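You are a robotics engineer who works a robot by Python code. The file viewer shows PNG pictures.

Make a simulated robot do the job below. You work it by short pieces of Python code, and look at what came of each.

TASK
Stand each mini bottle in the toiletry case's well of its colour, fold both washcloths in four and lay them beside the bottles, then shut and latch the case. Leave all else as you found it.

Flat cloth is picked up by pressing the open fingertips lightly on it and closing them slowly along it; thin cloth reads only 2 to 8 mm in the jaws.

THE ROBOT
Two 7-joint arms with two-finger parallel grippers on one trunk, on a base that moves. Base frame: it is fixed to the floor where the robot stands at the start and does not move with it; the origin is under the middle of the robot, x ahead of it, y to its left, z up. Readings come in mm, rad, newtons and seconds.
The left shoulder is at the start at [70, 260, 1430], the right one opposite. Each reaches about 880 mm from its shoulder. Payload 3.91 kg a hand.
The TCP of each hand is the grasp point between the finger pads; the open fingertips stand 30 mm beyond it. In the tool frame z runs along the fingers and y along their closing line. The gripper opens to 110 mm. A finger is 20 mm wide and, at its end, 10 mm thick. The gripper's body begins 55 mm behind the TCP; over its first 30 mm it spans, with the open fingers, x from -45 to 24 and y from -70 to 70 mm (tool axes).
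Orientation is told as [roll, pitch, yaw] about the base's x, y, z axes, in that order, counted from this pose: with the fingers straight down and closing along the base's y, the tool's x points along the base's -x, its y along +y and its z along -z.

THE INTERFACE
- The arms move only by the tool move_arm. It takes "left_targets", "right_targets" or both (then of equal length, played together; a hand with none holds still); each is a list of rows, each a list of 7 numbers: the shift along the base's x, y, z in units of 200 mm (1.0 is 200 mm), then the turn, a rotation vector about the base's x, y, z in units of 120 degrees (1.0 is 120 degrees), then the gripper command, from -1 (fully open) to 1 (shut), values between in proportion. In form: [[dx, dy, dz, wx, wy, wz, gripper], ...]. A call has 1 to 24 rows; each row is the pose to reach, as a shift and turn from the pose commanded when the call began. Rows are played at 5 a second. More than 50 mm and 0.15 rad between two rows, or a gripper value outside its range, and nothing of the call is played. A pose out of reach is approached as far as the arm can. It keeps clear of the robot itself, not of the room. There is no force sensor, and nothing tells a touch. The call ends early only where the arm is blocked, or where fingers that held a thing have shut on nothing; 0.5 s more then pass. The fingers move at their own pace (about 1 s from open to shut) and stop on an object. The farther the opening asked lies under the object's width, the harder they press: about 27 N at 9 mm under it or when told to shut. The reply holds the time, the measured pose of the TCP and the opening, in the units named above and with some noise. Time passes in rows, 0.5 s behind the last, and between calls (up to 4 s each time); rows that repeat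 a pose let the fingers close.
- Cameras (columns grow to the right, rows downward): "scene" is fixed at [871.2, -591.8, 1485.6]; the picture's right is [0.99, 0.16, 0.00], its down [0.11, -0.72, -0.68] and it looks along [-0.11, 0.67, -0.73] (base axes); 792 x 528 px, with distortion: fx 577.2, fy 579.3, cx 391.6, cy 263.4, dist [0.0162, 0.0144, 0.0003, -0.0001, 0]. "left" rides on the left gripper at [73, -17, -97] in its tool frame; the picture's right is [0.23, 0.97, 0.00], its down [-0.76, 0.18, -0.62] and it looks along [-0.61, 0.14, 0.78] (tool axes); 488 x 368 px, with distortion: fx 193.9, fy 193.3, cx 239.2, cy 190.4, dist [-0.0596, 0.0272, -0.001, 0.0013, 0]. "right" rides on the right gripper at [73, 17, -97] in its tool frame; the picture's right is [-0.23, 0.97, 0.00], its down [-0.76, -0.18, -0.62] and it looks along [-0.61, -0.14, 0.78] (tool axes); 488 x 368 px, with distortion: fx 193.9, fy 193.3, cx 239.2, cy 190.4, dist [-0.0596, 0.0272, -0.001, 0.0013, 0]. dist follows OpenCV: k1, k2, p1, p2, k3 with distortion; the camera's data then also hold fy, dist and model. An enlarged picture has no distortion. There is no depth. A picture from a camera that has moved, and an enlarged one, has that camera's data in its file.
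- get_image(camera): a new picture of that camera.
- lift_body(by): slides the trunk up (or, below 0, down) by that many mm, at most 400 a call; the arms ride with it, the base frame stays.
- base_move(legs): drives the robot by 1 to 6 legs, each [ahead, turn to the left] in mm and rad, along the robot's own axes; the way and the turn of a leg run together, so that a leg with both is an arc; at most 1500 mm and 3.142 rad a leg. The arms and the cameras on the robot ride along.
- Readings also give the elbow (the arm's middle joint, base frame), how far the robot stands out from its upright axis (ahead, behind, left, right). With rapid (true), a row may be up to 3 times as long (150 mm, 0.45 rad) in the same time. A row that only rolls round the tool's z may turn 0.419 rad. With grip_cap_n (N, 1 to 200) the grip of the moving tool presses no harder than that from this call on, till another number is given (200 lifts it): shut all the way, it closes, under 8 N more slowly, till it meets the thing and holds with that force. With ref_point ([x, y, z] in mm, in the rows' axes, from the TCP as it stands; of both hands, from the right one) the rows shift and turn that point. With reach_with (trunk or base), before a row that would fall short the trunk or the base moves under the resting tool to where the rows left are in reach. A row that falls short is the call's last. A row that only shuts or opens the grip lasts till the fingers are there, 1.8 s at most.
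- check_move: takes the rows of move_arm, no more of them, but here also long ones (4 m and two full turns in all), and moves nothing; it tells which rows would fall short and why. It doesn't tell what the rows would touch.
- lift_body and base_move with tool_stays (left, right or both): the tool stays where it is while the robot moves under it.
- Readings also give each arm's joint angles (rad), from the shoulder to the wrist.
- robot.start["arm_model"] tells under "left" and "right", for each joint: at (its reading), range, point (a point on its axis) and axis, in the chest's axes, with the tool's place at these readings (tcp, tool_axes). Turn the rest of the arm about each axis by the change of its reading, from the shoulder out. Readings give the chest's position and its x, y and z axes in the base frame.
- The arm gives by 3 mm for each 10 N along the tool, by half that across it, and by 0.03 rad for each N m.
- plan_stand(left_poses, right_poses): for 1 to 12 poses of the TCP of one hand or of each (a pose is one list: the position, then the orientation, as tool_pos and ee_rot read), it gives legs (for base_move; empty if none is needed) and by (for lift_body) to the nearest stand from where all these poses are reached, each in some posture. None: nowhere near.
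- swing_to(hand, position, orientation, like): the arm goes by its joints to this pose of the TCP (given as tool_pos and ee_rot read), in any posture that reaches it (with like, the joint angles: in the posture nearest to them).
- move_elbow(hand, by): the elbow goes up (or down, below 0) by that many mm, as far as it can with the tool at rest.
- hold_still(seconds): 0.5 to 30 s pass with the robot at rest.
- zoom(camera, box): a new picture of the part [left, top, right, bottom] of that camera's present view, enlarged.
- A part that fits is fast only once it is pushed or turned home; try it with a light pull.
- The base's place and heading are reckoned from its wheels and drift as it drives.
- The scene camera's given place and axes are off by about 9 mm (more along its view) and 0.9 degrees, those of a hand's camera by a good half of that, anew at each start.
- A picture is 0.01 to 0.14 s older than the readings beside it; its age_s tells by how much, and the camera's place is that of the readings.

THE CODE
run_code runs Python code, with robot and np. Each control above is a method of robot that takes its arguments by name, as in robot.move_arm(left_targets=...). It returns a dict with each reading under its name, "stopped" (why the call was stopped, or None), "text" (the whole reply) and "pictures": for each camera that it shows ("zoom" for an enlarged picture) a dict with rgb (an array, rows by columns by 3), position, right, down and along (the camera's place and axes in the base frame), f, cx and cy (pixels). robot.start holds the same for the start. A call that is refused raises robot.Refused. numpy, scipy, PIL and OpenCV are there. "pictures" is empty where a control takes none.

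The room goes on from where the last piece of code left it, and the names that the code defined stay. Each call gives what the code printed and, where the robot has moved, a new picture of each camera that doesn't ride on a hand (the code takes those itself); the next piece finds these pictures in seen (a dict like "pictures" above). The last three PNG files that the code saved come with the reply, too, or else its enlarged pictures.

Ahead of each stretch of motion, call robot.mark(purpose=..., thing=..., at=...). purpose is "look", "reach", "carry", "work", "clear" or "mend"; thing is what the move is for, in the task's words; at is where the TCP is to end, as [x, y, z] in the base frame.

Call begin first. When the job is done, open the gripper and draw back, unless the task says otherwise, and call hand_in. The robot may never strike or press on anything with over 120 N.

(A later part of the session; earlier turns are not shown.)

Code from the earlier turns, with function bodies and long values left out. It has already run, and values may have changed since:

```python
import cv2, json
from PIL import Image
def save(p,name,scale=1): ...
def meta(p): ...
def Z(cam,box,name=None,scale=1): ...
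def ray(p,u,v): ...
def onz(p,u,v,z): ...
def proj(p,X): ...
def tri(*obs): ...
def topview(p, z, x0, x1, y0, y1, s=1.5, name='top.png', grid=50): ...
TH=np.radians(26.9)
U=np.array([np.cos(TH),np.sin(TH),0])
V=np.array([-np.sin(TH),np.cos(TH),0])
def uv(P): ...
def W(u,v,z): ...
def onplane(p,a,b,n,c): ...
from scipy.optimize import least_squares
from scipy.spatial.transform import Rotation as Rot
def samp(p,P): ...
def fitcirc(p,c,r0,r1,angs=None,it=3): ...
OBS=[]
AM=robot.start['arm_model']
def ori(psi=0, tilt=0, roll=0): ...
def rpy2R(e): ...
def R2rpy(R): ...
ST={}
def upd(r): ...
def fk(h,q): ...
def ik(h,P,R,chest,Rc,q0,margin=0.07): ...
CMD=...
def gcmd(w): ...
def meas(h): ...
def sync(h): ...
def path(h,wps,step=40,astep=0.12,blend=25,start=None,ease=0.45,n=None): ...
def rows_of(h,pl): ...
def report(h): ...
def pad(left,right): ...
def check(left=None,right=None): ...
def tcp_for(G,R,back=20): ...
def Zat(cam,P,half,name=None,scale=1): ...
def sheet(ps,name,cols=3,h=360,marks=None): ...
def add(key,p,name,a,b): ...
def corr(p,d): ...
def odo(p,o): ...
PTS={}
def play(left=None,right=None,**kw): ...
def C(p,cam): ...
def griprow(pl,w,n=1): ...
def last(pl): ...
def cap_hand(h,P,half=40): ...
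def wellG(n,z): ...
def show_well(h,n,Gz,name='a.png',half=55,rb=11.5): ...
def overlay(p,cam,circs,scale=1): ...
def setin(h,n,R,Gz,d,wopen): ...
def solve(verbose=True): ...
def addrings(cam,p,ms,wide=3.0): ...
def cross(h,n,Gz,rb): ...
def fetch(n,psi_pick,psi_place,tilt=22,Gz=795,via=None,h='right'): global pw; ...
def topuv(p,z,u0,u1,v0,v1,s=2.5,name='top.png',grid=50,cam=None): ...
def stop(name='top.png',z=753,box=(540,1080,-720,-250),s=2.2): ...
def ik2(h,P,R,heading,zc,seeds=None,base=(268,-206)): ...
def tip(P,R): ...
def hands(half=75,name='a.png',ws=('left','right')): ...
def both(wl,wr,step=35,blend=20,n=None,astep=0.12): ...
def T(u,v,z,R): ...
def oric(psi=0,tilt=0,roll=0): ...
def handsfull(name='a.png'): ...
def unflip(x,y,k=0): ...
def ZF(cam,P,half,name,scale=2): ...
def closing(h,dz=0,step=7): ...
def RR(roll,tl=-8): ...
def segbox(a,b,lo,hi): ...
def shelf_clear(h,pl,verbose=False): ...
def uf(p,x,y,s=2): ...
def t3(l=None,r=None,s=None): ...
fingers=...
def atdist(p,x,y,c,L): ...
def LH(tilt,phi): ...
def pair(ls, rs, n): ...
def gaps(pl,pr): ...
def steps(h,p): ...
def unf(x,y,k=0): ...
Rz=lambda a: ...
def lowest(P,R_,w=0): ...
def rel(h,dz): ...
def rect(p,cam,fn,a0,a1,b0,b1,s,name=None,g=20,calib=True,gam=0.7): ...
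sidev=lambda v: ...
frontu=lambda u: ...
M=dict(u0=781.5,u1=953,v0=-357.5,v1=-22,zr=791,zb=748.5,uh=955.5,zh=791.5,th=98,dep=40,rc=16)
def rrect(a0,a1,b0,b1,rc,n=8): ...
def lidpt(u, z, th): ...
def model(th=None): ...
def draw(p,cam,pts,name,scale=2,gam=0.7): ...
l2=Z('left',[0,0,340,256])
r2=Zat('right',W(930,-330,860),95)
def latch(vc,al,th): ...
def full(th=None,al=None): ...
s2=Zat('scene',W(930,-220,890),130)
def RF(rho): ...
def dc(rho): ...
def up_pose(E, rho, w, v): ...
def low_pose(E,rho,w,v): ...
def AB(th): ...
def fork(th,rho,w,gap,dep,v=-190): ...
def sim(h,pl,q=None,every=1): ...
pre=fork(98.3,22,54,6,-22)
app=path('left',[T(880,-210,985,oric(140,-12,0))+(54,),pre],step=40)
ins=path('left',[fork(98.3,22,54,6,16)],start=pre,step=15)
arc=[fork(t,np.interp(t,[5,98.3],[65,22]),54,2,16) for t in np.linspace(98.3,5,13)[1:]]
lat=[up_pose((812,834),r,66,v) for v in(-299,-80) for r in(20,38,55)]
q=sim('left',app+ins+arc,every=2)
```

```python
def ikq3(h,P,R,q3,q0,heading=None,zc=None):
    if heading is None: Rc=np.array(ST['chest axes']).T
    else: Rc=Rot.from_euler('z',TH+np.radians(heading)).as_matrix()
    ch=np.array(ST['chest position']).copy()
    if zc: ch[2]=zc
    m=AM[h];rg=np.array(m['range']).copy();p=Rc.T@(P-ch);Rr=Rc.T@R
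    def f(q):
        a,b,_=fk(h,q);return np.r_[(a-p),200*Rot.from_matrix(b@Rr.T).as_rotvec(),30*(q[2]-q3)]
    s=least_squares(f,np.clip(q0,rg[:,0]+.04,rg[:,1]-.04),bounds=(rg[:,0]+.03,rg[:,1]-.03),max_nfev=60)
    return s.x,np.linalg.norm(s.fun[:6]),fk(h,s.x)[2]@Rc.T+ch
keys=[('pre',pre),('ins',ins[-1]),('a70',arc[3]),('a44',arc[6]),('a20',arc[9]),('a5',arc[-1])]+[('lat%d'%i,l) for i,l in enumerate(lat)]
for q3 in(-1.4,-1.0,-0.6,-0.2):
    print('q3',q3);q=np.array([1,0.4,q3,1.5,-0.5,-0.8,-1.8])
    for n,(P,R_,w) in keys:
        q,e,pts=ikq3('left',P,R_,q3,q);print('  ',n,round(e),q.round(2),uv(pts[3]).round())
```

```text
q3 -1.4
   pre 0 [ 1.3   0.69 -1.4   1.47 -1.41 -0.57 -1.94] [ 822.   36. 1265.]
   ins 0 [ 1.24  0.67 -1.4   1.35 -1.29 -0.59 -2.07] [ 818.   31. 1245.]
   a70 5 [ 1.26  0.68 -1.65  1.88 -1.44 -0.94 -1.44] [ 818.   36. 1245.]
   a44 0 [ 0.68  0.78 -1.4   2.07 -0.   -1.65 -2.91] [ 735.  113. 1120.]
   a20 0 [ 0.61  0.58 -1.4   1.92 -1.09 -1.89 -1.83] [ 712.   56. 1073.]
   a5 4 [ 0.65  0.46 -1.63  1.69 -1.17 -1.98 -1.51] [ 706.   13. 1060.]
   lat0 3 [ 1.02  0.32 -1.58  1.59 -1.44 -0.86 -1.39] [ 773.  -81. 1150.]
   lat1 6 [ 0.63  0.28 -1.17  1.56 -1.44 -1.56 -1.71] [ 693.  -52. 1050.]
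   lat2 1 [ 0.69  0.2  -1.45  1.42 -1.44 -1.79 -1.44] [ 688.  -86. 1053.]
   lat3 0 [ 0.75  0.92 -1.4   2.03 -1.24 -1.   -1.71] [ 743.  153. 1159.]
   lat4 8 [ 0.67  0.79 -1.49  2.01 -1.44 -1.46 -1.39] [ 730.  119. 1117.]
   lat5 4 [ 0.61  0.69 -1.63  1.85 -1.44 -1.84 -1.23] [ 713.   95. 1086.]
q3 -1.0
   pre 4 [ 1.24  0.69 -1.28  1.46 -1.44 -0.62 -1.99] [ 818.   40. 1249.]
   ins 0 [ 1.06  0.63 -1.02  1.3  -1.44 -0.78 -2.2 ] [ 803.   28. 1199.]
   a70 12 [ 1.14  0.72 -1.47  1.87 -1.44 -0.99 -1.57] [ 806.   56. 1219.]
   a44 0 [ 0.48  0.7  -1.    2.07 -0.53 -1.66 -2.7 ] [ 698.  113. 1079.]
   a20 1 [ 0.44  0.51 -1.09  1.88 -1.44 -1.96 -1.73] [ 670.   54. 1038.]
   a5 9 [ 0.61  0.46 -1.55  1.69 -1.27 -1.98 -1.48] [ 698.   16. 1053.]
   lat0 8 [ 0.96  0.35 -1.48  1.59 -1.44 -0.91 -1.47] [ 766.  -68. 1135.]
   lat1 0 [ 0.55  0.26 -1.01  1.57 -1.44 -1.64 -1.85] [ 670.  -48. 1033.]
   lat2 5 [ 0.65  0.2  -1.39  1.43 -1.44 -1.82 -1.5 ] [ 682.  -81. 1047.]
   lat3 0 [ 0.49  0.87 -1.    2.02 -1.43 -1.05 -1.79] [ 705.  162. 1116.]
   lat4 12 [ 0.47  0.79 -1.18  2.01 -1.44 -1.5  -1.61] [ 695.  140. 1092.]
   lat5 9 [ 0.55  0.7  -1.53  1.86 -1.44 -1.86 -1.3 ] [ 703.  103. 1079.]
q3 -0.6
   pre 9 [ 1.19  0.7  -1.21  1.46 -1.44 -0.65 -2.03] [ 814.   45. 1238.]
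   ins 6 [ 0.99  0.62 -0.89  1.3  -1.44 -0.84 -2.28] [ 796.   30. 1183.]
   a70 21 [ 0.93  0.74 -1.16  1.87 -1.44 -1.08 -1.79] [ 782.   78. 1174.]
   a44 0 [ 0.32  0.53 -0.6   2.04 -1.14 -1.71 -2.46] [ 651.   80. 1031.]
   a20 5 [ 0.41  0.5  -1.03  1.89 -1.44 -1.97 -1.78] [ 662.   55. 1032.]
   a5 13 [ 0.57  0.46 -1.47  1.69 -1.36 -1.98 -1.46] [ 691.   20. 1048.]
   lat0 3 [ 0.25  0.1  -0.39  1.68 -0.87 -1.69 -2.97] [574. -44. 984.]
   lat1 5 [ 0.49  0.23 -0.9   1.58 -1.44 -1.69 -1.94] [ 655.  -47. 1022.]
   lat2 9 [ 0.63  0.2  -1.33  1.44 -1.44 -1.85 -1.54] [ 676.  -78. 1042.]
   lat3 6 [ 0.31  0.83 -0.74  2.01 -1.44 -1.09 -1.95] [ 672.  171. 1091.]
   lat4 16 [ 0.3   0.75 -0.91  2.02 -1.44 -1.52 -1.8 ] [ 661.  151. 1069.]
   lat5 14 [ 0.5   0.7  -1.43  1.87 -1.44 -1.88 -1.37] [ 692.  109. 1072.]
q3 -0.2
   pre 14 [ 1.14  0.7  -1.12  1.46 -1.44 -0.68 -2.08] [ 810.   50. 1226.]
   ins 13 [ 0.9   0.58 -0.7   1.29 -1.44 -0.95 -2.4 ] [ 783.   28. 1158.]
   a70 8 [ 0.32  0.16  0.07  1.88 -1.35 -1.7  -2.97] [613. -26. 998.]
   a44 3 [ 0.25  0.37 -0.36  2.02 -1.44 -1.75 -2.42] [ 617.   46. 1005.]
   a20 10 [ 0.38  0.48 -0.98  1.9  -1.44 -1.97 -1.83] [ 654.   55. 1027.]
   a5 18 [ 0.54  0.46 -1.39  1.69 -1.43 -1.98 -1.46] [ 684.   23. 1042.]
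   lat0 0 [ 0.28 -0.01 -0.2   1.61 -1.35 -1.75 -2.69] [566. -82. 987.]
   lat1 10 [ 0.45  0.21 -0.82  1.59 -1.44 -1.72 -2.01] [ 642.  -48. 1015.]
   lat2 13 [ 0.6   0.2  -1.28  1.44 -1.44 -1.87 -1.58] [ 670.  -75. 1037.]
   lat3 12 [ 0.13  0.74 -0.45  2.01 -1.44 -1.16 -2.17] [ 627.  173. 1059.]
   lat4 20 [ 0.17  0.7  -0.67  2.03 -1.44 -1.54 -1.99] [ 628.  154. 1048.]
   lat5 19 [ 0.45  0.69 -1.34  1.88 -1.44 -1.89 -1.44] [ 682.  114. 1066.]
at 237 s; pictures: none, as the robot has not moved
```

```python
def RF(rho,be=0): return oric(90,-be,-rho)
def up_pose(E,rho,w,v,be=0):
    d,c=dc(rho);t=np.array(E)-c*w/2;return T(t[0],v,t[1],RF(rho,be))+(w,)
def low_pose(E,rho,w,v,be=0):
    d,c=dc(rho);t=np.array(E)+c*w/2;return T(t[0],v,t[1],RF(rho,be))+(w,)
def fork(th,rho,w,gap,dep,v=-190,be=0):
    A,B=AB(th);d,c=dc(rho);return up_pose(B+gap*c+dep*d,rho,w,v,be)
print(RF(30,15)[:,2]@V,RF(30,15)[:,1]@V)
Rc0=np.array(ST['chest axes']).T;ch0=np.array(ST['chest position']);fw=Rc0[:,0]
def ikbest(h,P,R,q0,ch,Rc,wb=4):
    m=AM[h];rg=np.array(m['range']).copy();rg[1,0]=-0.1;p=Rc.T@(P-ch);Rr=Rc.T@R
    def f(q):
        a,b,_=fk(h,q);return np.r_[(a-p),200*Rot.from_matrix(b@Rr.T).as_rotvec(),wb*(q[4]/1.4)**3,wb*(q[5]/1.4)**3,wb*(q[6]/2.9)**5,wb*(q[2]/2.4)**5]
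    s=least_squares(f,np.clip(q0,rg[:,0]+.04,rg[:,1]-.04),bounds=(rg[:,0]+.03,rg[:,1]-.03),max_nfev=80)
    return s.x,np.linalg.norm(s.fun[:6]),fk(h,s.x)[2]@Rc.T+ch
for back in(0,100,160):
  for be in(0,15):
    print('back',back,'be',be);q=np.array(ST['left_joint angles']);q[6]=-1.7
    ks=[('ins',fork(98.3,25,54,6,16,be=be)),('a70',fork(70,33,54,2,16,be=be)),('a40',fork(40,42,60,2,16,be=be)),('a5',low_pose((789,803),50,72,-190,be))]+[('lat%d_%d'%(v,r),up_pose((830,834),r,78,v,be)) for v in(-299,-80) for r in(16,44)]
    for n,(P,R_,w) in ks:
        q,e,pts=ikbest('left',P,R_,q,ch0-back*fw,Rc0);print('  ',n,round(e),q.round(2),uv(pts[3]).round(),uv(pts[5]).round())
```

```text
-0.25881904510252074 -1.1450794623831072e-17
back 0 be 0
   ins 0 [ 1.48  0.65 -1.9   1.45 -1.05 -0.44 -1.87] [ 830.   19. 1303.] [ 916. -190. 1137.]
   a70 0 [ 1.55  0.6  -2.09  1.87 -1.18 -0.73 -1.37] [ 832.    2. 1321.] [ 802. -190. 1129.]
   a40 1 [ 1.5   0.2  -2.46  2.03 -1.44 -0.94 -0.5 ] [ 807. -140. 1293.] [ 692. -190. 1070.]
   a5 18 [ 1.27  0.1  -2.54  1.79 -1.44 -1.08 -0.44] [ 774. -162. 1206.] [ 661. -188.  977.]
   lat-299_16 0 [ 1.3   0.27 -2.03  1.6  -1.12 -0.54 -1.3 ] [ 801. -116. 1230.] [ 732. -299. 1035.]
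   lat-299_44 0 [ 1.19 -0.   -2.27  1.49 -1.4  -0.98 -0.77] [ 744. -196. 1183.] [ 649. -299.  965.]
   lat-80_16 0 [ 1.1   0.91 -1.87  1.99 -1.01 -0.8  -1.68] [ 784.  129. 1218.] [ 732.  -80. 1035.]
   lat-80_44 0 [ 1.07  0.68 -2.22  1.96 -0.9  -1.46 -1.38] [ 788.   57. 1177.] [649. -80. 965.]
back 0 be 15
   ins 0 [ 1.34  0.86 -1.71  1.54 -0.8  -0.41 -2.15] [ 812.   97. 1276.] [ 919. -133. 1130.]
   a70 0 [ 1.26  0.92 -1.7   1.95 -0.83 -0.82 -1.97] [ 799.  123. 1262.] [ 806. -133. 1123.]
   a40 0 [ 1.09  0.89 -1.92  2.14 -0.25 -1.28 -2.33] [ 785.  123. 1213.] [ 696. -133. 1064.]
   a5 1 [ 1.24  0.3  -2.52  1.9  -1.08 -1.49 -0.85] [ 796.  -89. 1199.] [ 649. -134.  967.]
   lat-299_16 0 [ 1.09  0.54 -1.76  1.75 -0.87 -0.75 -1.72] [ 797.   -5. 1181.] [ 734. -242. 1028.]
   lat-299_44 0 [ 1.08  0.41 -2.14  1.75 -0.3  -1.33 -1.99] [ 784.  -45. 1159.] [ 654. -242.  960.]
   lat-80_16 0 [ 0.75  1.14 -1.54  2.01 -0.54 -0.69 -2.27] [ 723.  220. 1208.] [ 734.  -23. 1028.]
   lat-80_44 12 [ 0.99  0.86 -2.54  1.94  0.96 -1.02 -2.97] [ 764.  135. 1179.] [666. -25. 964.]
back 100 be 0
   ins 0 [ 1.43  0.4  -1.85  0.81 -0.98 -0.22 -2.21] [ 735.  -26. 1283.] [ 916. -190. 1137.]
   a70 0 [ 1.46  0.54 -1.9   1.44 -1.07 -0.61 -1.77] [ 742.   26. 1296.] [ 802. -190. 1129.]
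   a40 0 [ 1.41  0.43 -2.08  1.7  -1.21 -0.93 -1.28] [ 735.  -13. 1271.] [ 691. -190. 1070.]
   a5 0 [ 1.12  0.41 -1.96  1.55 -1.07 -1.28 -1.46] [ 703.   -6. 1174.] [ 644. -190.  972.]
   lat-299_16 0 [ 1.27  0.2  -1.9   1.15 -1.07 -0.4  -1.68] [ 701.  -92. 1220.] [ 732. -299. 1035.]
   lat-299_44 0 [ 1.1   0.15 -1.9   1.21 -1.   -1.06 -1.62] [ 672.  -96. 1162.] [ 649. -299.  965.]
   lat-80_16 0 [ 1.18  0.79 -1.83  1.68 -0.98 -0.6  -1.84] [ 715.  130. 1226.] [ 732.  -80. 1035.]
   lat-80_44 0 [ 1.01  0.78 -1.98  1.76 -0.34 -1.25 -2.17] [ 693.  138. 1178.] [649. -80. 965.]
back 100 be 15
   ins 0 [ 1.4   0.6  -1.8   1.02 -0.74 -0.14 -2.28] [ 740.   49. 1278.] [ 919. -133. 1130.]
   a70 0 [ 1.31  0.77 -1.7   1.58 -0.76 -0.61 -2.14] [ 729.  114. 1264.] [ 806. -133. 1123.]
   a40 0 [ 1.16  0.78 -1.79  1.85 -0.51 -1.04 -2.19] [ 714.  126. 1221.] [ 696. -133. 1064.]
   a5 0 [ 1.07  0.64 -2.18  1.71  0.33 -1.16 -2.63] [ 703.   88. 1175.] [ 650. -133.  967.]
   lat-299_16 0 [ 1.14  0.44 -1.7   1.37 -0.83 -0.52 -1.93] [ 711.   -0. 1190.] [ 734. -242. 1028.]
   lat-299_44 0 [ 1.06  0.39 -1.95  1.46 -0.28 -1.07 -2.2 ] [ 693.   -6. 1155.] [ 654. -242.  960.]
   lat-80_16 0 [ 0.98  0.99 -1.62  1.74 -0.65 -0.51 -2.21] [ 678.  207. 1210.] [ 734.  -23. 1028.]
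   lat-80_44 0 [ 0.94  0.9  -2.1   1.77  0.42 -0.94 -2.78] [ 672.  190. 1179.] [654. -23. 960.]
back 160 be 0
   ins 10 [ 1.38  0.09 -2.54  0.23 -0.69  0.45 -1.96] [ 644.  -94. 1248.] [ 906. -183. 1136.]
   a70 0 [ 1.41  0.45 -1.8   1.12 -1.   -0.53 -2.02] [ 684.   19. 1280.] [ 802. -190. 1129.]
   a40 0 [ 1.33  0.45 -1.89  1.47 -1.07 -0.91 -1.67] [ 679.   25. 1249.] [ 691. -190. 1070.]
   a5 0 [ 1.14  0.39 -1.96  1.38 -0.77 -1.15 -1.8 ] [ 654.   15. 1183.] [ 644. -190.  972.]
   lat-299_16 0 [ 1.23  0.08 -1.79  0.72 -1.04 -0.3  -1.99] [ 624. -105. 1208.] [ 732. -299. 1035.]
   lat-299_44 0 [ 1.09  0.11 -1.85  0.96 -0.78 -0.95 -1.94] [ 612.  -83. 1161.] [ 649. -299.  965.]
   lat-80_16 0 [ 1.21  0.7  -1.81  1.45 -0.96 -0.48 -1.95] [ 670.  122. 1226.] [ 732.  -80. 1035.]
   lat-80_44 0 [ 1.04  0.71 -1.91  1.59 -0.44 -1.11 -2.16] [ 648.  138. 1179.] [649. -80. 965.]
back 160 be 15
   ins 0 [ 1.37  0.29 -1.96  0.36 -0.7   0.25 -2.38] [ 669.  -36. 1259.] [ 919. -133. 1130.]
   a70 0 [ 1.35  0.65 -1.73  1.3  -0.71 -0.46 -2.22] [ 684.   95. 1268.] [ 806. -133. 1123.]
   a40 0 [ 1.21  0.7  -1.79  1.64 -0.51 -0.89 -2.22] [ 670.  122. 1227.] [ 696. -133. 1064.]
   a5 0 [ 1.09  0.6  -2.05  1.53  0.06 -1.03 -2.49] [ 653.   96. 1177.] [ 649. -133.  967.]
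   lat-299_16 0 [ 1.17  0.32 -1.71  1.06 -0.79 -0.35 -2.06] [ 654.  -16. 1196.] [ 734. -242. 1028.]
   lat-299_44 0 [ 1.07  0.32 -1.91  1.22 -0.3  -0.9  -2.24] [ 637.   -6. 1158.] [ 654. -242.  960.]
   lat-80_16 0 [ 1.07  0.88 -1.67  1.53 -0.67 -0.38 -2.22] [ 646.  193. 1213.] [ 734.  -23. 1028.]
   lat-80_44 0 [ 0.99  0.84 -2.01  1.62  0.17 -0.85 -2.62] [ 633.  192. 1182.] [654. -23. 960.]
at 237 s; pictures: none, as the robot has not moved
```

```python
robot.mark(purpose='reach',thing='toiletry case lid',at=[float(x) for x in CMD['left']['P']-120*fw])
r=upd(robot.base_move(legs=[[-120,0]]));print(r['text'])
for h in('left','right'): sync(h);report(h)
OBS[:]=[((o[0]+'3') if o[0] in('left','right') else o[0],)+tuple(o[1:]) for o in OBS]
l3=Z('left',[0,0,340,256]);draw(l3,'left',full(),'b.png',3)
s3=Zat('scene',W(830,-190,850),130);P,R_=meas('left')
draw(s3,'scene',np.vstack([full(),fingers(P,R_,ST['left_gripper_width'])]),'a.png',2.2);
```

```text
t: 238.6
left_tool_pos: [722.4, 180.9, 913.0]
left_ee_rot: [0.356, 0.136, -2.763]
left_gripper_width: 43.6
left_joint angles: [1.337, 0.806, -1.92, 1.833, -0.709, -0.326, -0.323]
left_elbow: [569.0, 445.0, 1267.0]
right_tool_pos: [650.4, -317.0, 883.3]
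right_ee_rot: [-0.005, -0.698, 0.213]
right_gripper_width: 38.7
right_joint angles: [0.892, 0.911, -1.859, 2.08, 0.089, -1.005, 1.482]
right_elbow: [462.0, -607.0, 1175.0]
trunk travel left (down, up): [-853.0, 87.0]
robot x, y, heading: [216.2, -59.1, -0.024]
stands out: [560.0, 280.0, 590.0, 610.0]
chest position: [210.8, -58.9, 1342.5]
chest axes: [[0.9997, -0.0258, 0.0016], [0.0258, 0.9997, 0.0], [-0.0016, 0.0, 1.0]]
left uvz [ 726.1 -165.5  913. ] err [0. 0. 0.] rot 0.0 w 43.6 q [1.337, 0.806, -1.92, 1.833, -0.709, -0.326, -0.323] elb [ 708.8  139.4 1267. ]
right uvz [ 436.6 -577.   883.3] err [0. 0. 0.] rot 0.0 w 38.7 q [0.892, 0.911, -1.859, 2.08, 0.089, -1.005, 1.482] elb [ 137.4 -750.3 1175. ]
at 239 s; pictures: scene, b.png, a.png
```

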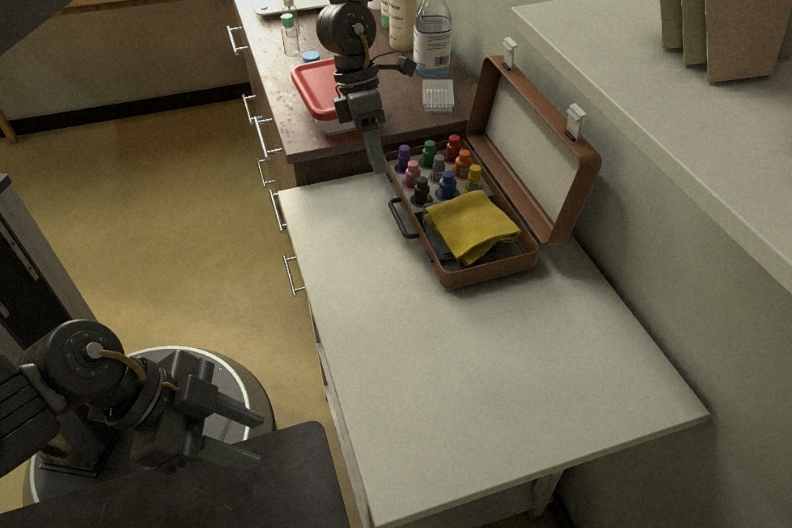

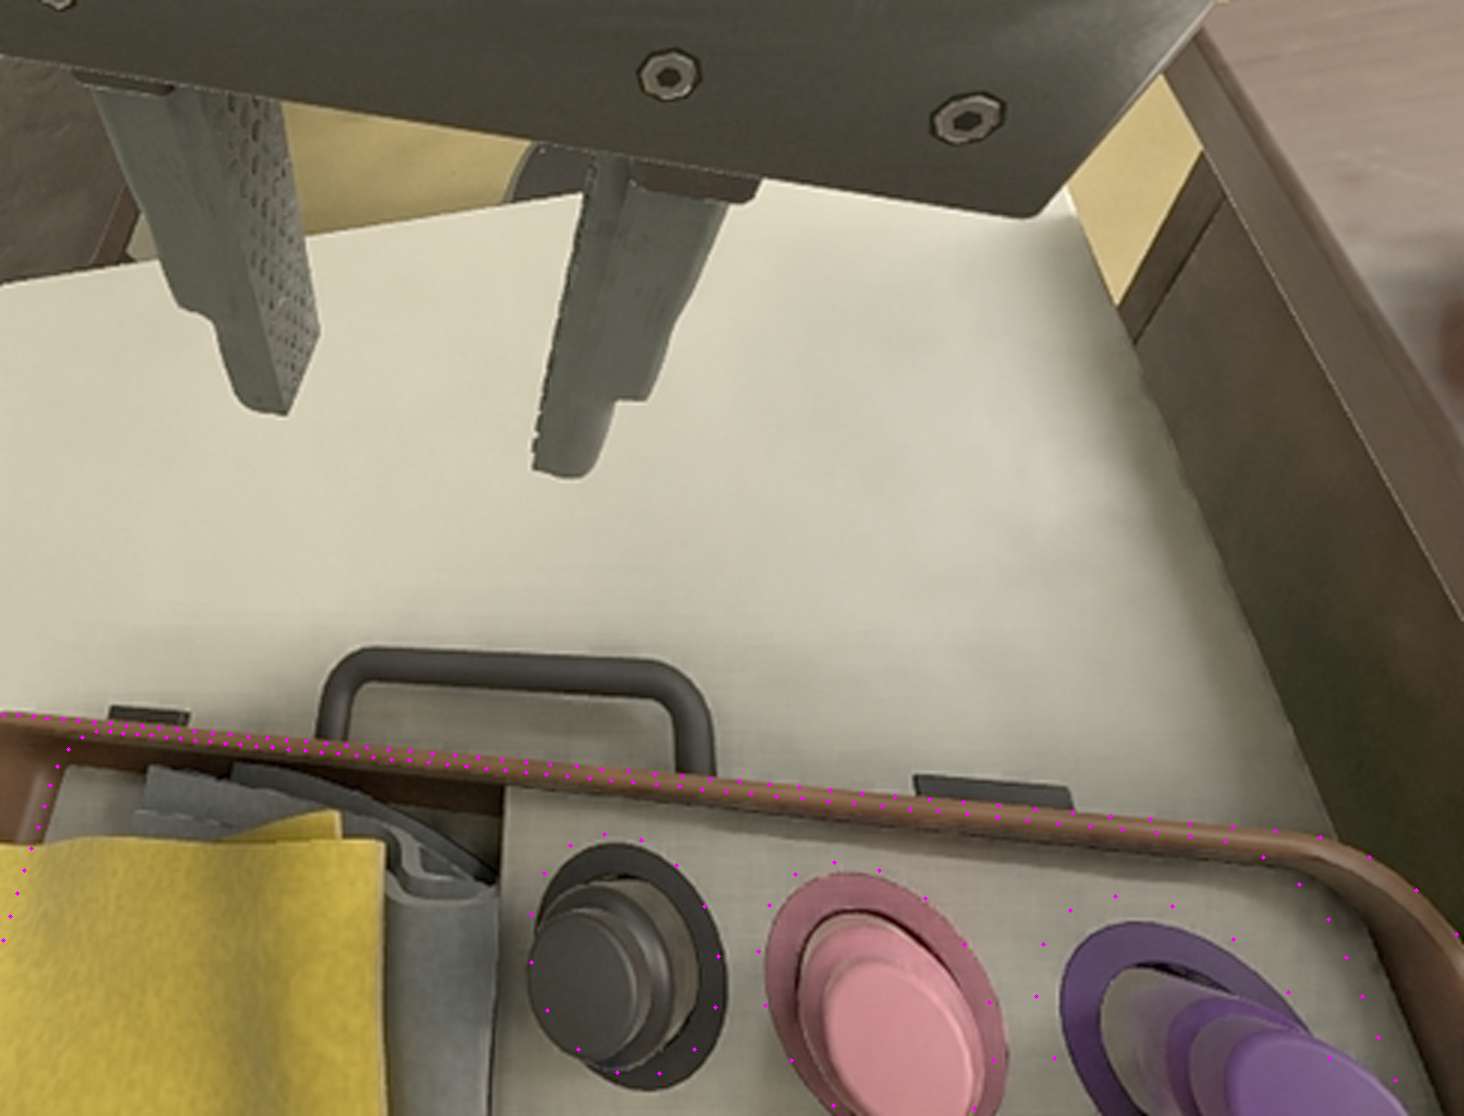

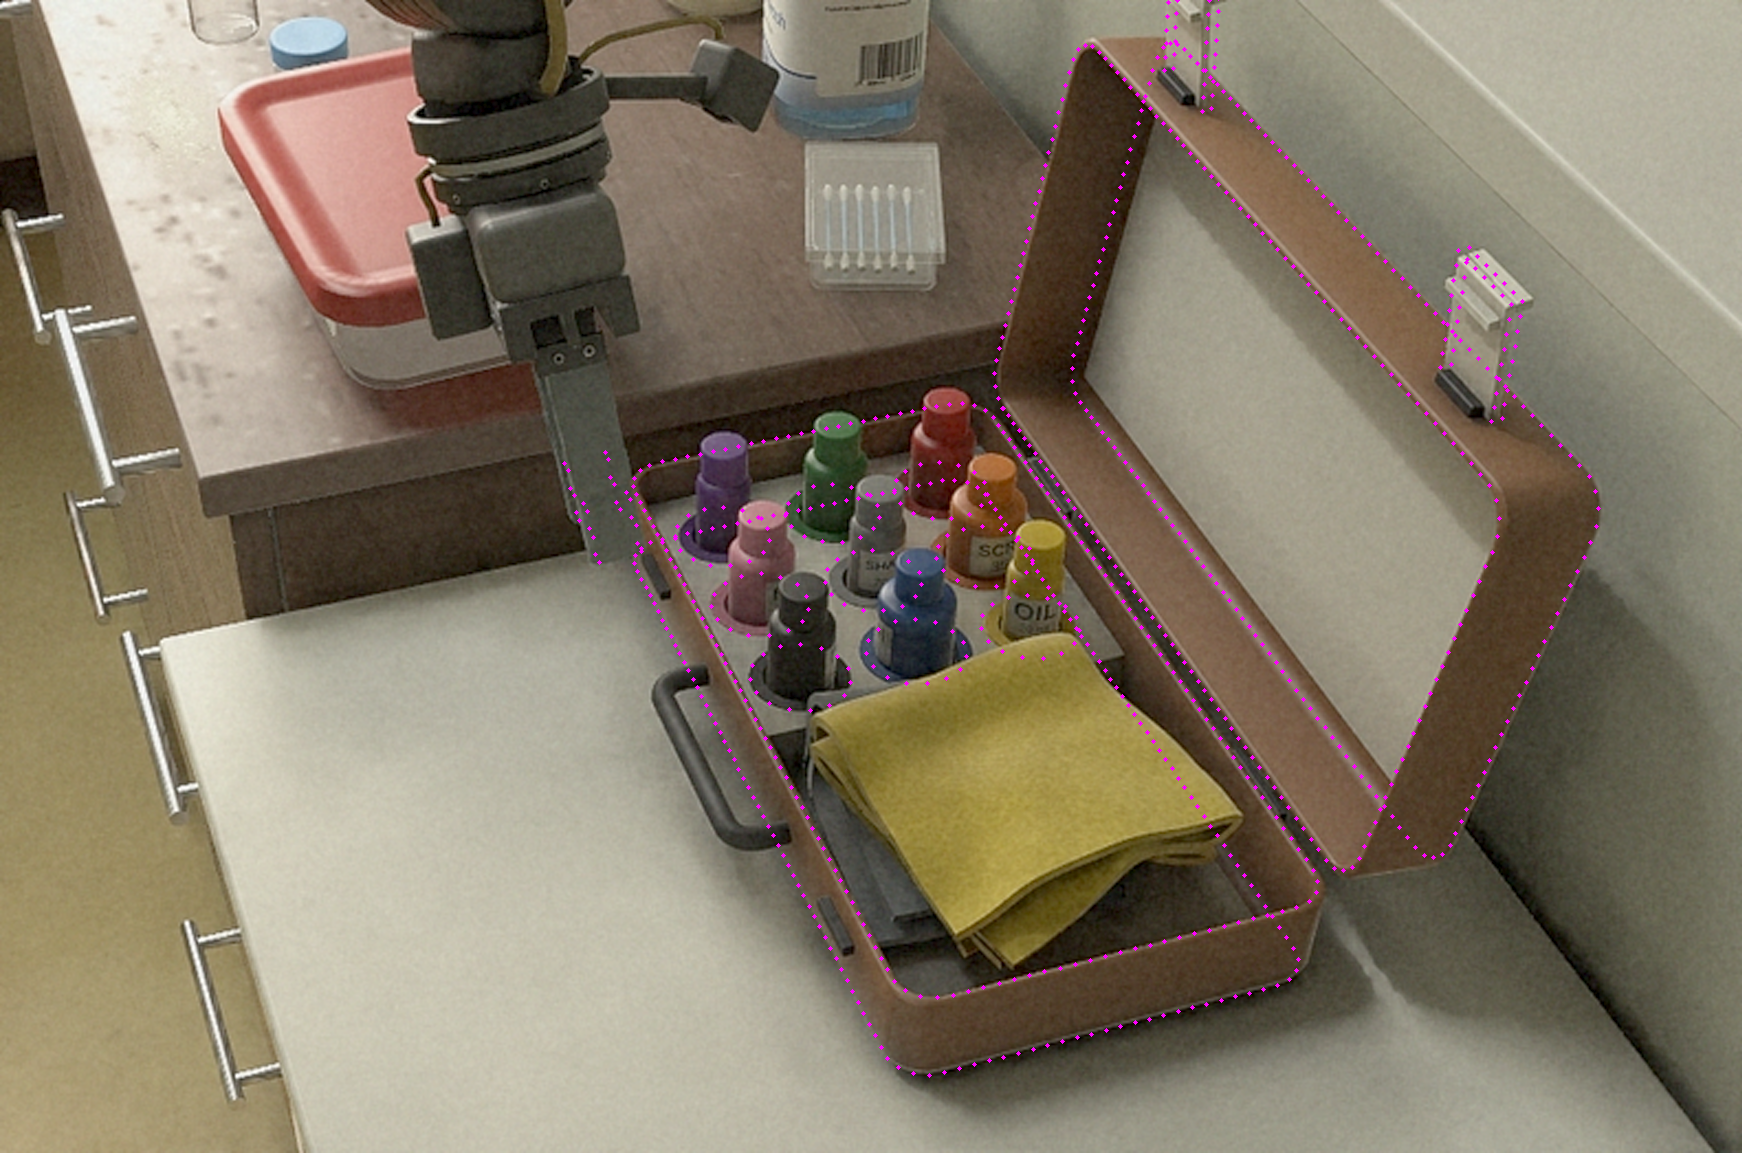

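```python
lc=C(l3,'left')
for x,y in((110,706),(189,711),(913,774),(1068,787)):
    a,b=uf(l3,x,y,3);print([uv(onz(lc,a,b,z)).tolist() for z in(775,780)])
sa=Zat('scene',W(779,-299,778),22);sb=Zat('scene',W(779,-80,778),22)
i1=rect(sa,'scene',frontu(777),270,330,755,800,10,g=5);i2=rect(sb,'scene',frontu(777),50,110,755,800,10,g=5)
Image.fromarray(np.hstack([i1,i2])).save('a.png')
BE=8
pre=fork(98.3,24,54,6,-22,be=BE)
app=path('left',[T(900,-195,990,oric(112,-10,-10))+(54,),pre],step=42,astep=0.135,blend=50)
ins=path('left',[fork(98.3,24,54,6,15,be=BE)],start=pre,step=15)
arc=[fork(t,np.interp(t,[5,98.3],[50,24]),np.interp(t,[5,50,98.3],[72,56,54]),2,15,be=BE) for t in np.linspace(98.3,8,13)[1:]]
lat=[up_pose((830,834),r,78,v,be) for v,be in((-299,BE),(-80,0)) for r in(16,30,44)]
q=sim('left',app+ins+arc+lat,every=2)
check(left=app+ins+arc+lat);shelf_clear('left',app+ins+arc+lat)
for P,R_,w in app:
    F=np.array([uv(x) for x in fingers(P,R_,w)]);cam=uv(P+R_@[73,-17,-97]);print(F[:,0].max(),F[:,2].min(),cam)
```

```text
[[776.3, -322.3, 775.0], [776.6, -317.9, 780.0]]
[[775.8, -291.5, 775.0], [776.2, -287.8, 780.0]]
[[776.5, -95.0, 775.0], [776.9, -95.5, 780.0]]
[[776.6, -66.3, 775.0], [776.9, -67.4, 780.0]]
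0 tcp [ 740. -168.  922.] e 0.0 q [ 1.38  0.79 -1.93  1.8  -0.75 -0.29 -0.4 ] elb [ 711.  132. 1277.] wr [ 722. -104. 1100.]
2 tcp [ 778. -174.  946.] e 0.0 q [ 1.48  0.72 -1.97  1.69 -0.84 -0.18 -0.62] elb [ 720.  105. 1305.] wr [ 759. -123. 1128.]
4 tcp [ 817. -180.  971.] e 0.0 q [ 1.57  0.64 -2.02  1.56 -0.9  -0.09 -0.87] elb [ 725.   77. 1331.] wr [ 792. -142. 1155.]
6 tcp [ 856. -186.  995.] e 0.0 q [ 1.65  0.56 -2.09  1.43 -0.93 -0.01 -1.14] elb [ 726.   47. 1355.] wr [ 823. -159. 1180.]
8 tcp [ 897. -190. 1013.] e 0.0 q [ 1.7   0.48 -2.18  1.27 -0.92  0.06 -1.43] elb [ 724.   17. 1370.] wr [ 854. -172. 1197.]
10 tcp [ 947. -188. 1007.] e 0.0 q [ 1.68  0.44 -2.28  1.13 -0.78  0.06 -1.71] elb [ 723.    4. 1363.] wr [ 883. -167. 1185.]
12 tcp [ 981. -186. 1000.] e 0.0 q [ 1.65  0.42 -2.34  1.02 -0.67  0.08 -1.89] elb [ 722.   -4. 1350.] wr [ 904. -160. 1172.]
14 tcp [ 990. -186.  980.] e 0.0 q [ 1.6   0.39 -2.35  0.92 -0.64  0.11 -1.91] elb [ 721.  -15. 1331.] wr [ 913. -160. 1152.]
16 tcp [ 996. -186.  966.] e 0.0 q [ 1.55  0.36 -2.36  0.84 -0.61  0.15 -1.93] elb [ 718.  -24. 1315.] wr [ 920. -160. 1138.]
18 tcp [ 946. -186.  973.] e 0.0 q [ 1.64  0.46 -2.34  1.24 -0.63 -0.17 -1.81] elb [ 724.   12. 1346.] wr [ 858. -160. 1139.]
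20 tcp [ 899. -186.  970.] e 0.0 q [ 1.66  0.49 -2.35  1.49 -0.65 -0.41 -1.7 ] elb [ 725.   24. 1353.] wr [ 798. -160. 1128.]
22 tcp [ 854. -186.  954.] e 0.0 q [ 1.63  0.48 -2.36  1.65 -0.69 -0.64 -1.58] elb [ 725.   19. 1342.] wr [ 742. -159. 1105.]
24 tcp [ 813. -186.  926.] e 0.0 q [ 1.55  0.43 -2.37  1.74 -0.74 -0.86 -1.46] elb [ 722.    2. 1314.] wr [ 690. -159. 1068.]
26 tcp [ 779. -186.  888.] e 0.0 q [ 1.43  0.37 -2.37  1.73 -0.79 -1.05 -1.36] elb [ 713.  -19. 1270.] wr [ 646. -159. 1021.]
28 tcp [ 756. -186.  842.] e 0.0 q [ 1.29  0.3  -2.4   1.64 -0.77 -1.18 -1.33] elb [ 696.  -38. 1220.] wr [ 614. -159.  965.]
30 tcp [ 781. -295.  840.] e 0.0 q [ 1.34  0.17 -2.24  1.29 -0.73 -0.57 -1.53] elb [ 685.  -88. 1238.] wr [ 687. -268. 1003.]
32 tcp [784. -80. 852.] e 0.0 q [ 1.47  0.62 -2.36  1.64 -0.7  -0.41 -1.66] elb [ 721.   76. 1288.] wr [ 732.  -80. 1035.]
34 tcp [781. -80. 828.] e 0.0 q [ 1.3   0.52 -2.42  1.68 -0.63 -1.1  -1.53] elb [ 709.   47. 1230.] wr [649. -80. 965.]
check: every row is in reach
shelf clearance [229, 211, 194, 179, 166, 154, 145, 136, 131, 132, 137, 142, 145, 146, 148, 149, 149, 150, 151, 151, 153, 158, 165, 171, 178, 189, 203, 221, 237, 97, 133, 171, 245, 263, 287]
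757.4 882.0 [ 805.1 -132.2 1018.9]
780.6 895.4 [ 823.7 -147.7 1035.3]
803.7 909.1 [ 840.6 -163.3 1051.1]
826.7 923.0 [ 856.  -178.5 1066.1]
849.6 937.2 [ 869.8 -193.4 1080.3]
872.1 951.6 [ 882.2 -207.6 1093.8]
894.3 962.1 [ 893.4 -220.9 1106.4]
916.3 971.8 [ 903.6 -233.1 1117.6]
939.9 976.2 [ 914.7 -242.5 1122.7]
965.6 973.5 [ 925.2 -245.9 1121.7]
992.5 966.1 [ 937.4 -246.5 1114.7]
1014.9 959.7 [ 947.8 -245.6 1107.6]
1027.4 956.4 [ 953.4 -244.6 1103.5]
at 239 s; pictures: scene, a.png
```

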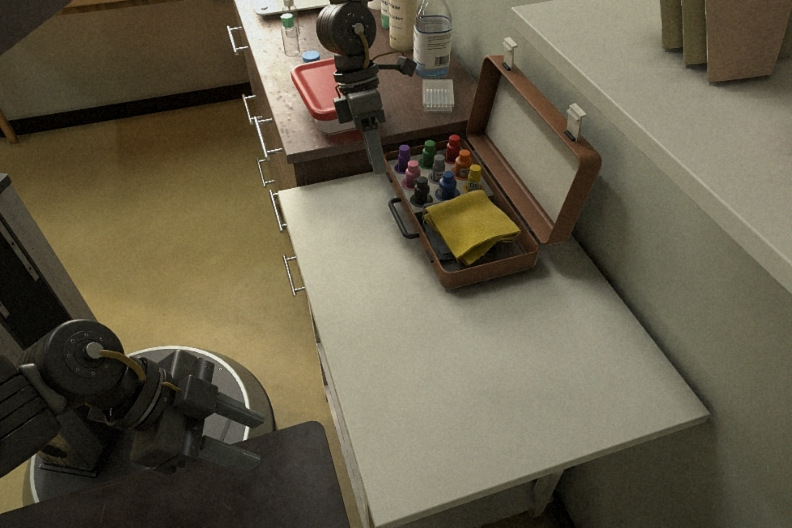

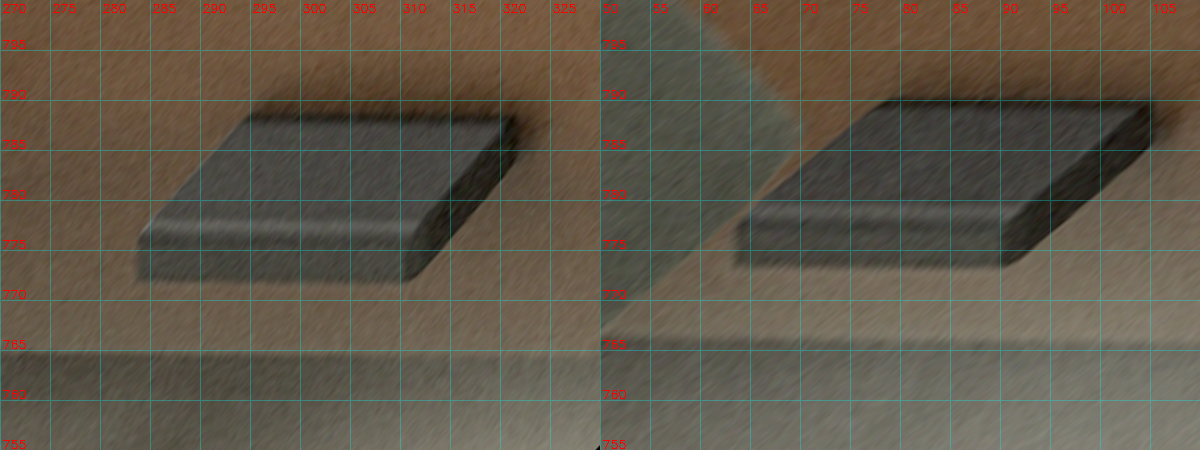

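```python
M.update(lv=(-81,-300))
robot.mark(purpose='reach',thing='toiletry case lid',at=[float(x) for x in ins[-1][0]])
play(left=app)
P,R_=meas('left');w=ST['left_gripper_width']
l4=Zat('left',P+40*R_[:,2],120);draw(l4,'left',np.vstack([full(),fingers(P,R_,w)]),'b.png',2.5)
s4=Zat('scene',W(990,-190,985),60)
draw(s4,'scene',np.vstack([full(),fingers(P,R_,w),fingers(*ins[-1])]),'a.png',1.6);
```

```text
left uvz [ 982.4 -187.1  999.5] err [ 1.3 -1.3 -0.1] rot 0.004 w 54.5 q [1.613, 0.45, -2.19, 1.007, -0.761, 0.012, -1.988] elb [ 725.4    4.3 1337. ]
t 241.9 chest [ 163.3 -149.3 1339.9]
at 242 s; pictures: scene, b.png, a.png
```

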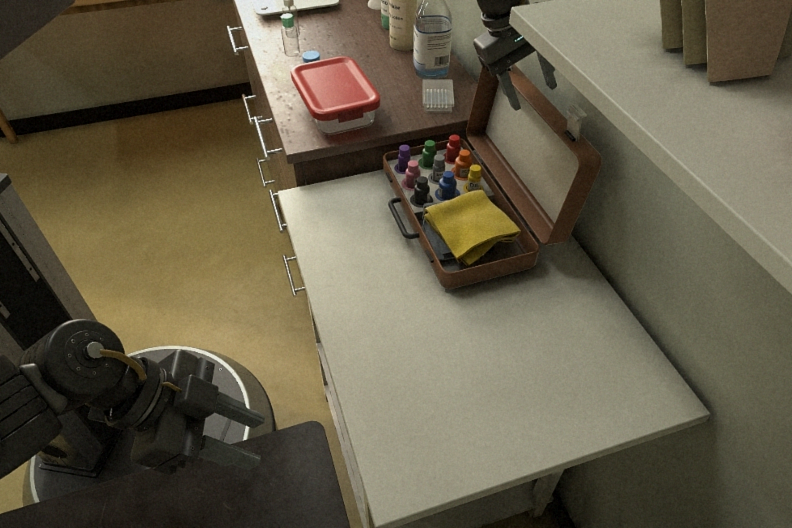

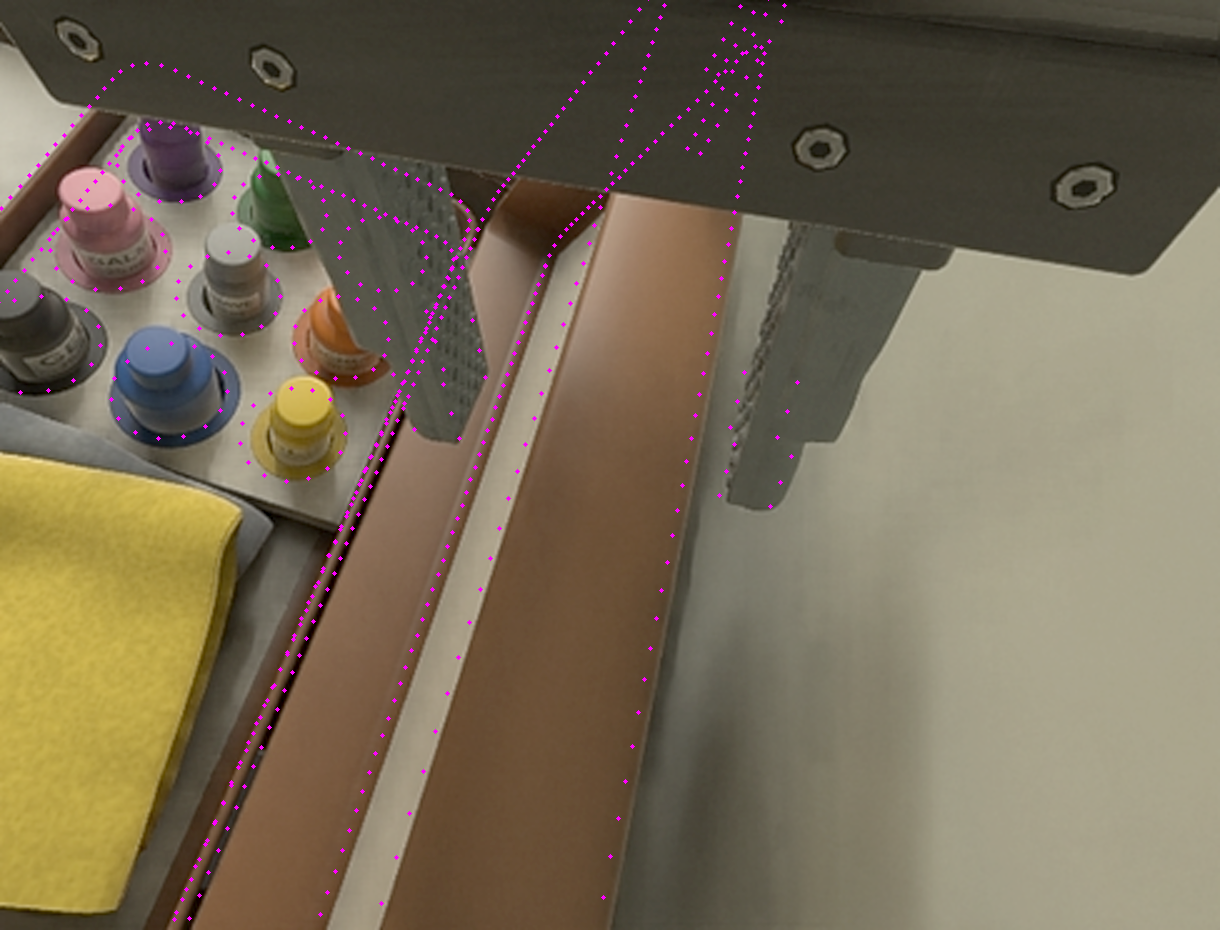

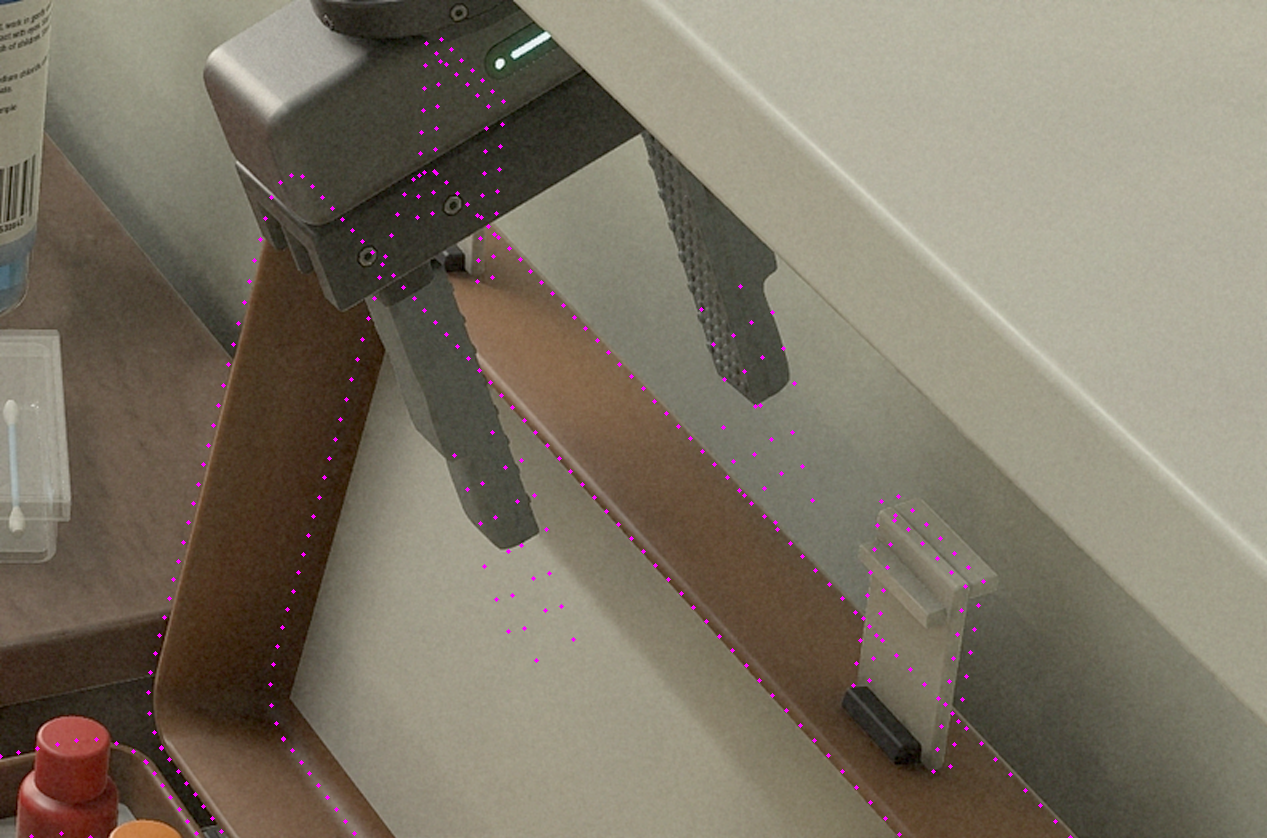

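```python
rho_of=lambda t:float(np.interp(t,[5,98.3],[50,24]))
w_of=lambda t:float(np.interp(t,[5,45,98.3],[72,54,54]))
ins=path('left',[fork(98.3,24,54,6,15,be=BE)],step=16)
ths=[96,90,82,74,66,58,52,49]
arc=[fork(t,rho_of(t),w_of(t),2,15,be=BE) for t in ths]
for t in ths+[40,30,20,10,5]:
    A,B=AB(t);d,c=dc(rho_of(t));print(t,'play',round(w_of(t)-2-(B-A)@c,1),'A depth',round(15+(B-A)@d,1))
robot.mark(purpose='reach',thing='toiletry case lid',at=[float(x) for x in ins[-1][0]])
play(left=ins)
robot.mark(purpose='work',thing='toiletry case lid',at=[float(x) for x in arc[-1][0]])
play(left=arc)
P,R_=meas('left');w=ST['left_gripper_width']
l4=Zat('left',P+40*R_[:,2],120);draw(l4,'left',np.vstack([full(49),fingers(P,R_,w)]),'b.png',2.5)
s4=Zat('scene',W(870,-220,880),110)
draw(s4,'scene',np.vstack([full(49),fingers(P,R_,w)]),'a.png',1.8);
```

```text
96 play 18.0 A depth 35.1
90 play 16.6 A depth 32.5
82 play 15.0 A depth 28.9
74 play 13.8 A depth 25.1
66 play 13.0 A depth 21.2
58 play 12.6 A depth 17.2
52 play 12.5 A depth 14.2
49 play 12.6 A depth 12.8
40 play 15.3 A depth 8.3
30 play 21.0 A depth 3.5
20 play 27.2 A depth -1.2
10 play 34.0 A depth -5.6
5 play 37.6 A depth -7.7
left uvz [ 997.5 -186.5  965.4] err [ 1.4 -0.7 -0.4] rot 0.004 w 54.5 q [1.524, 0.393, -2.21, 0.829, -0.7, 0.08, -2.037] elb [ 720.8  -15.8 1305. ]
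t 243.1 chest [ 163.4 -149.2 1339.9]
left uvz [ 844.6 -186.5  947.3] err [ 1.2 -0.7 -1. ] rot 0.004 w 54.5 q [1.499, 0.562, -2.124, 1.672, -0.812, -0.77, -1.679] elb [ 725.7   46.7 1303. ]
t 245.2 chest [ 163.2 -149.1 1342.9]
at 245 s; pictures: scene, b.png, a.png
```

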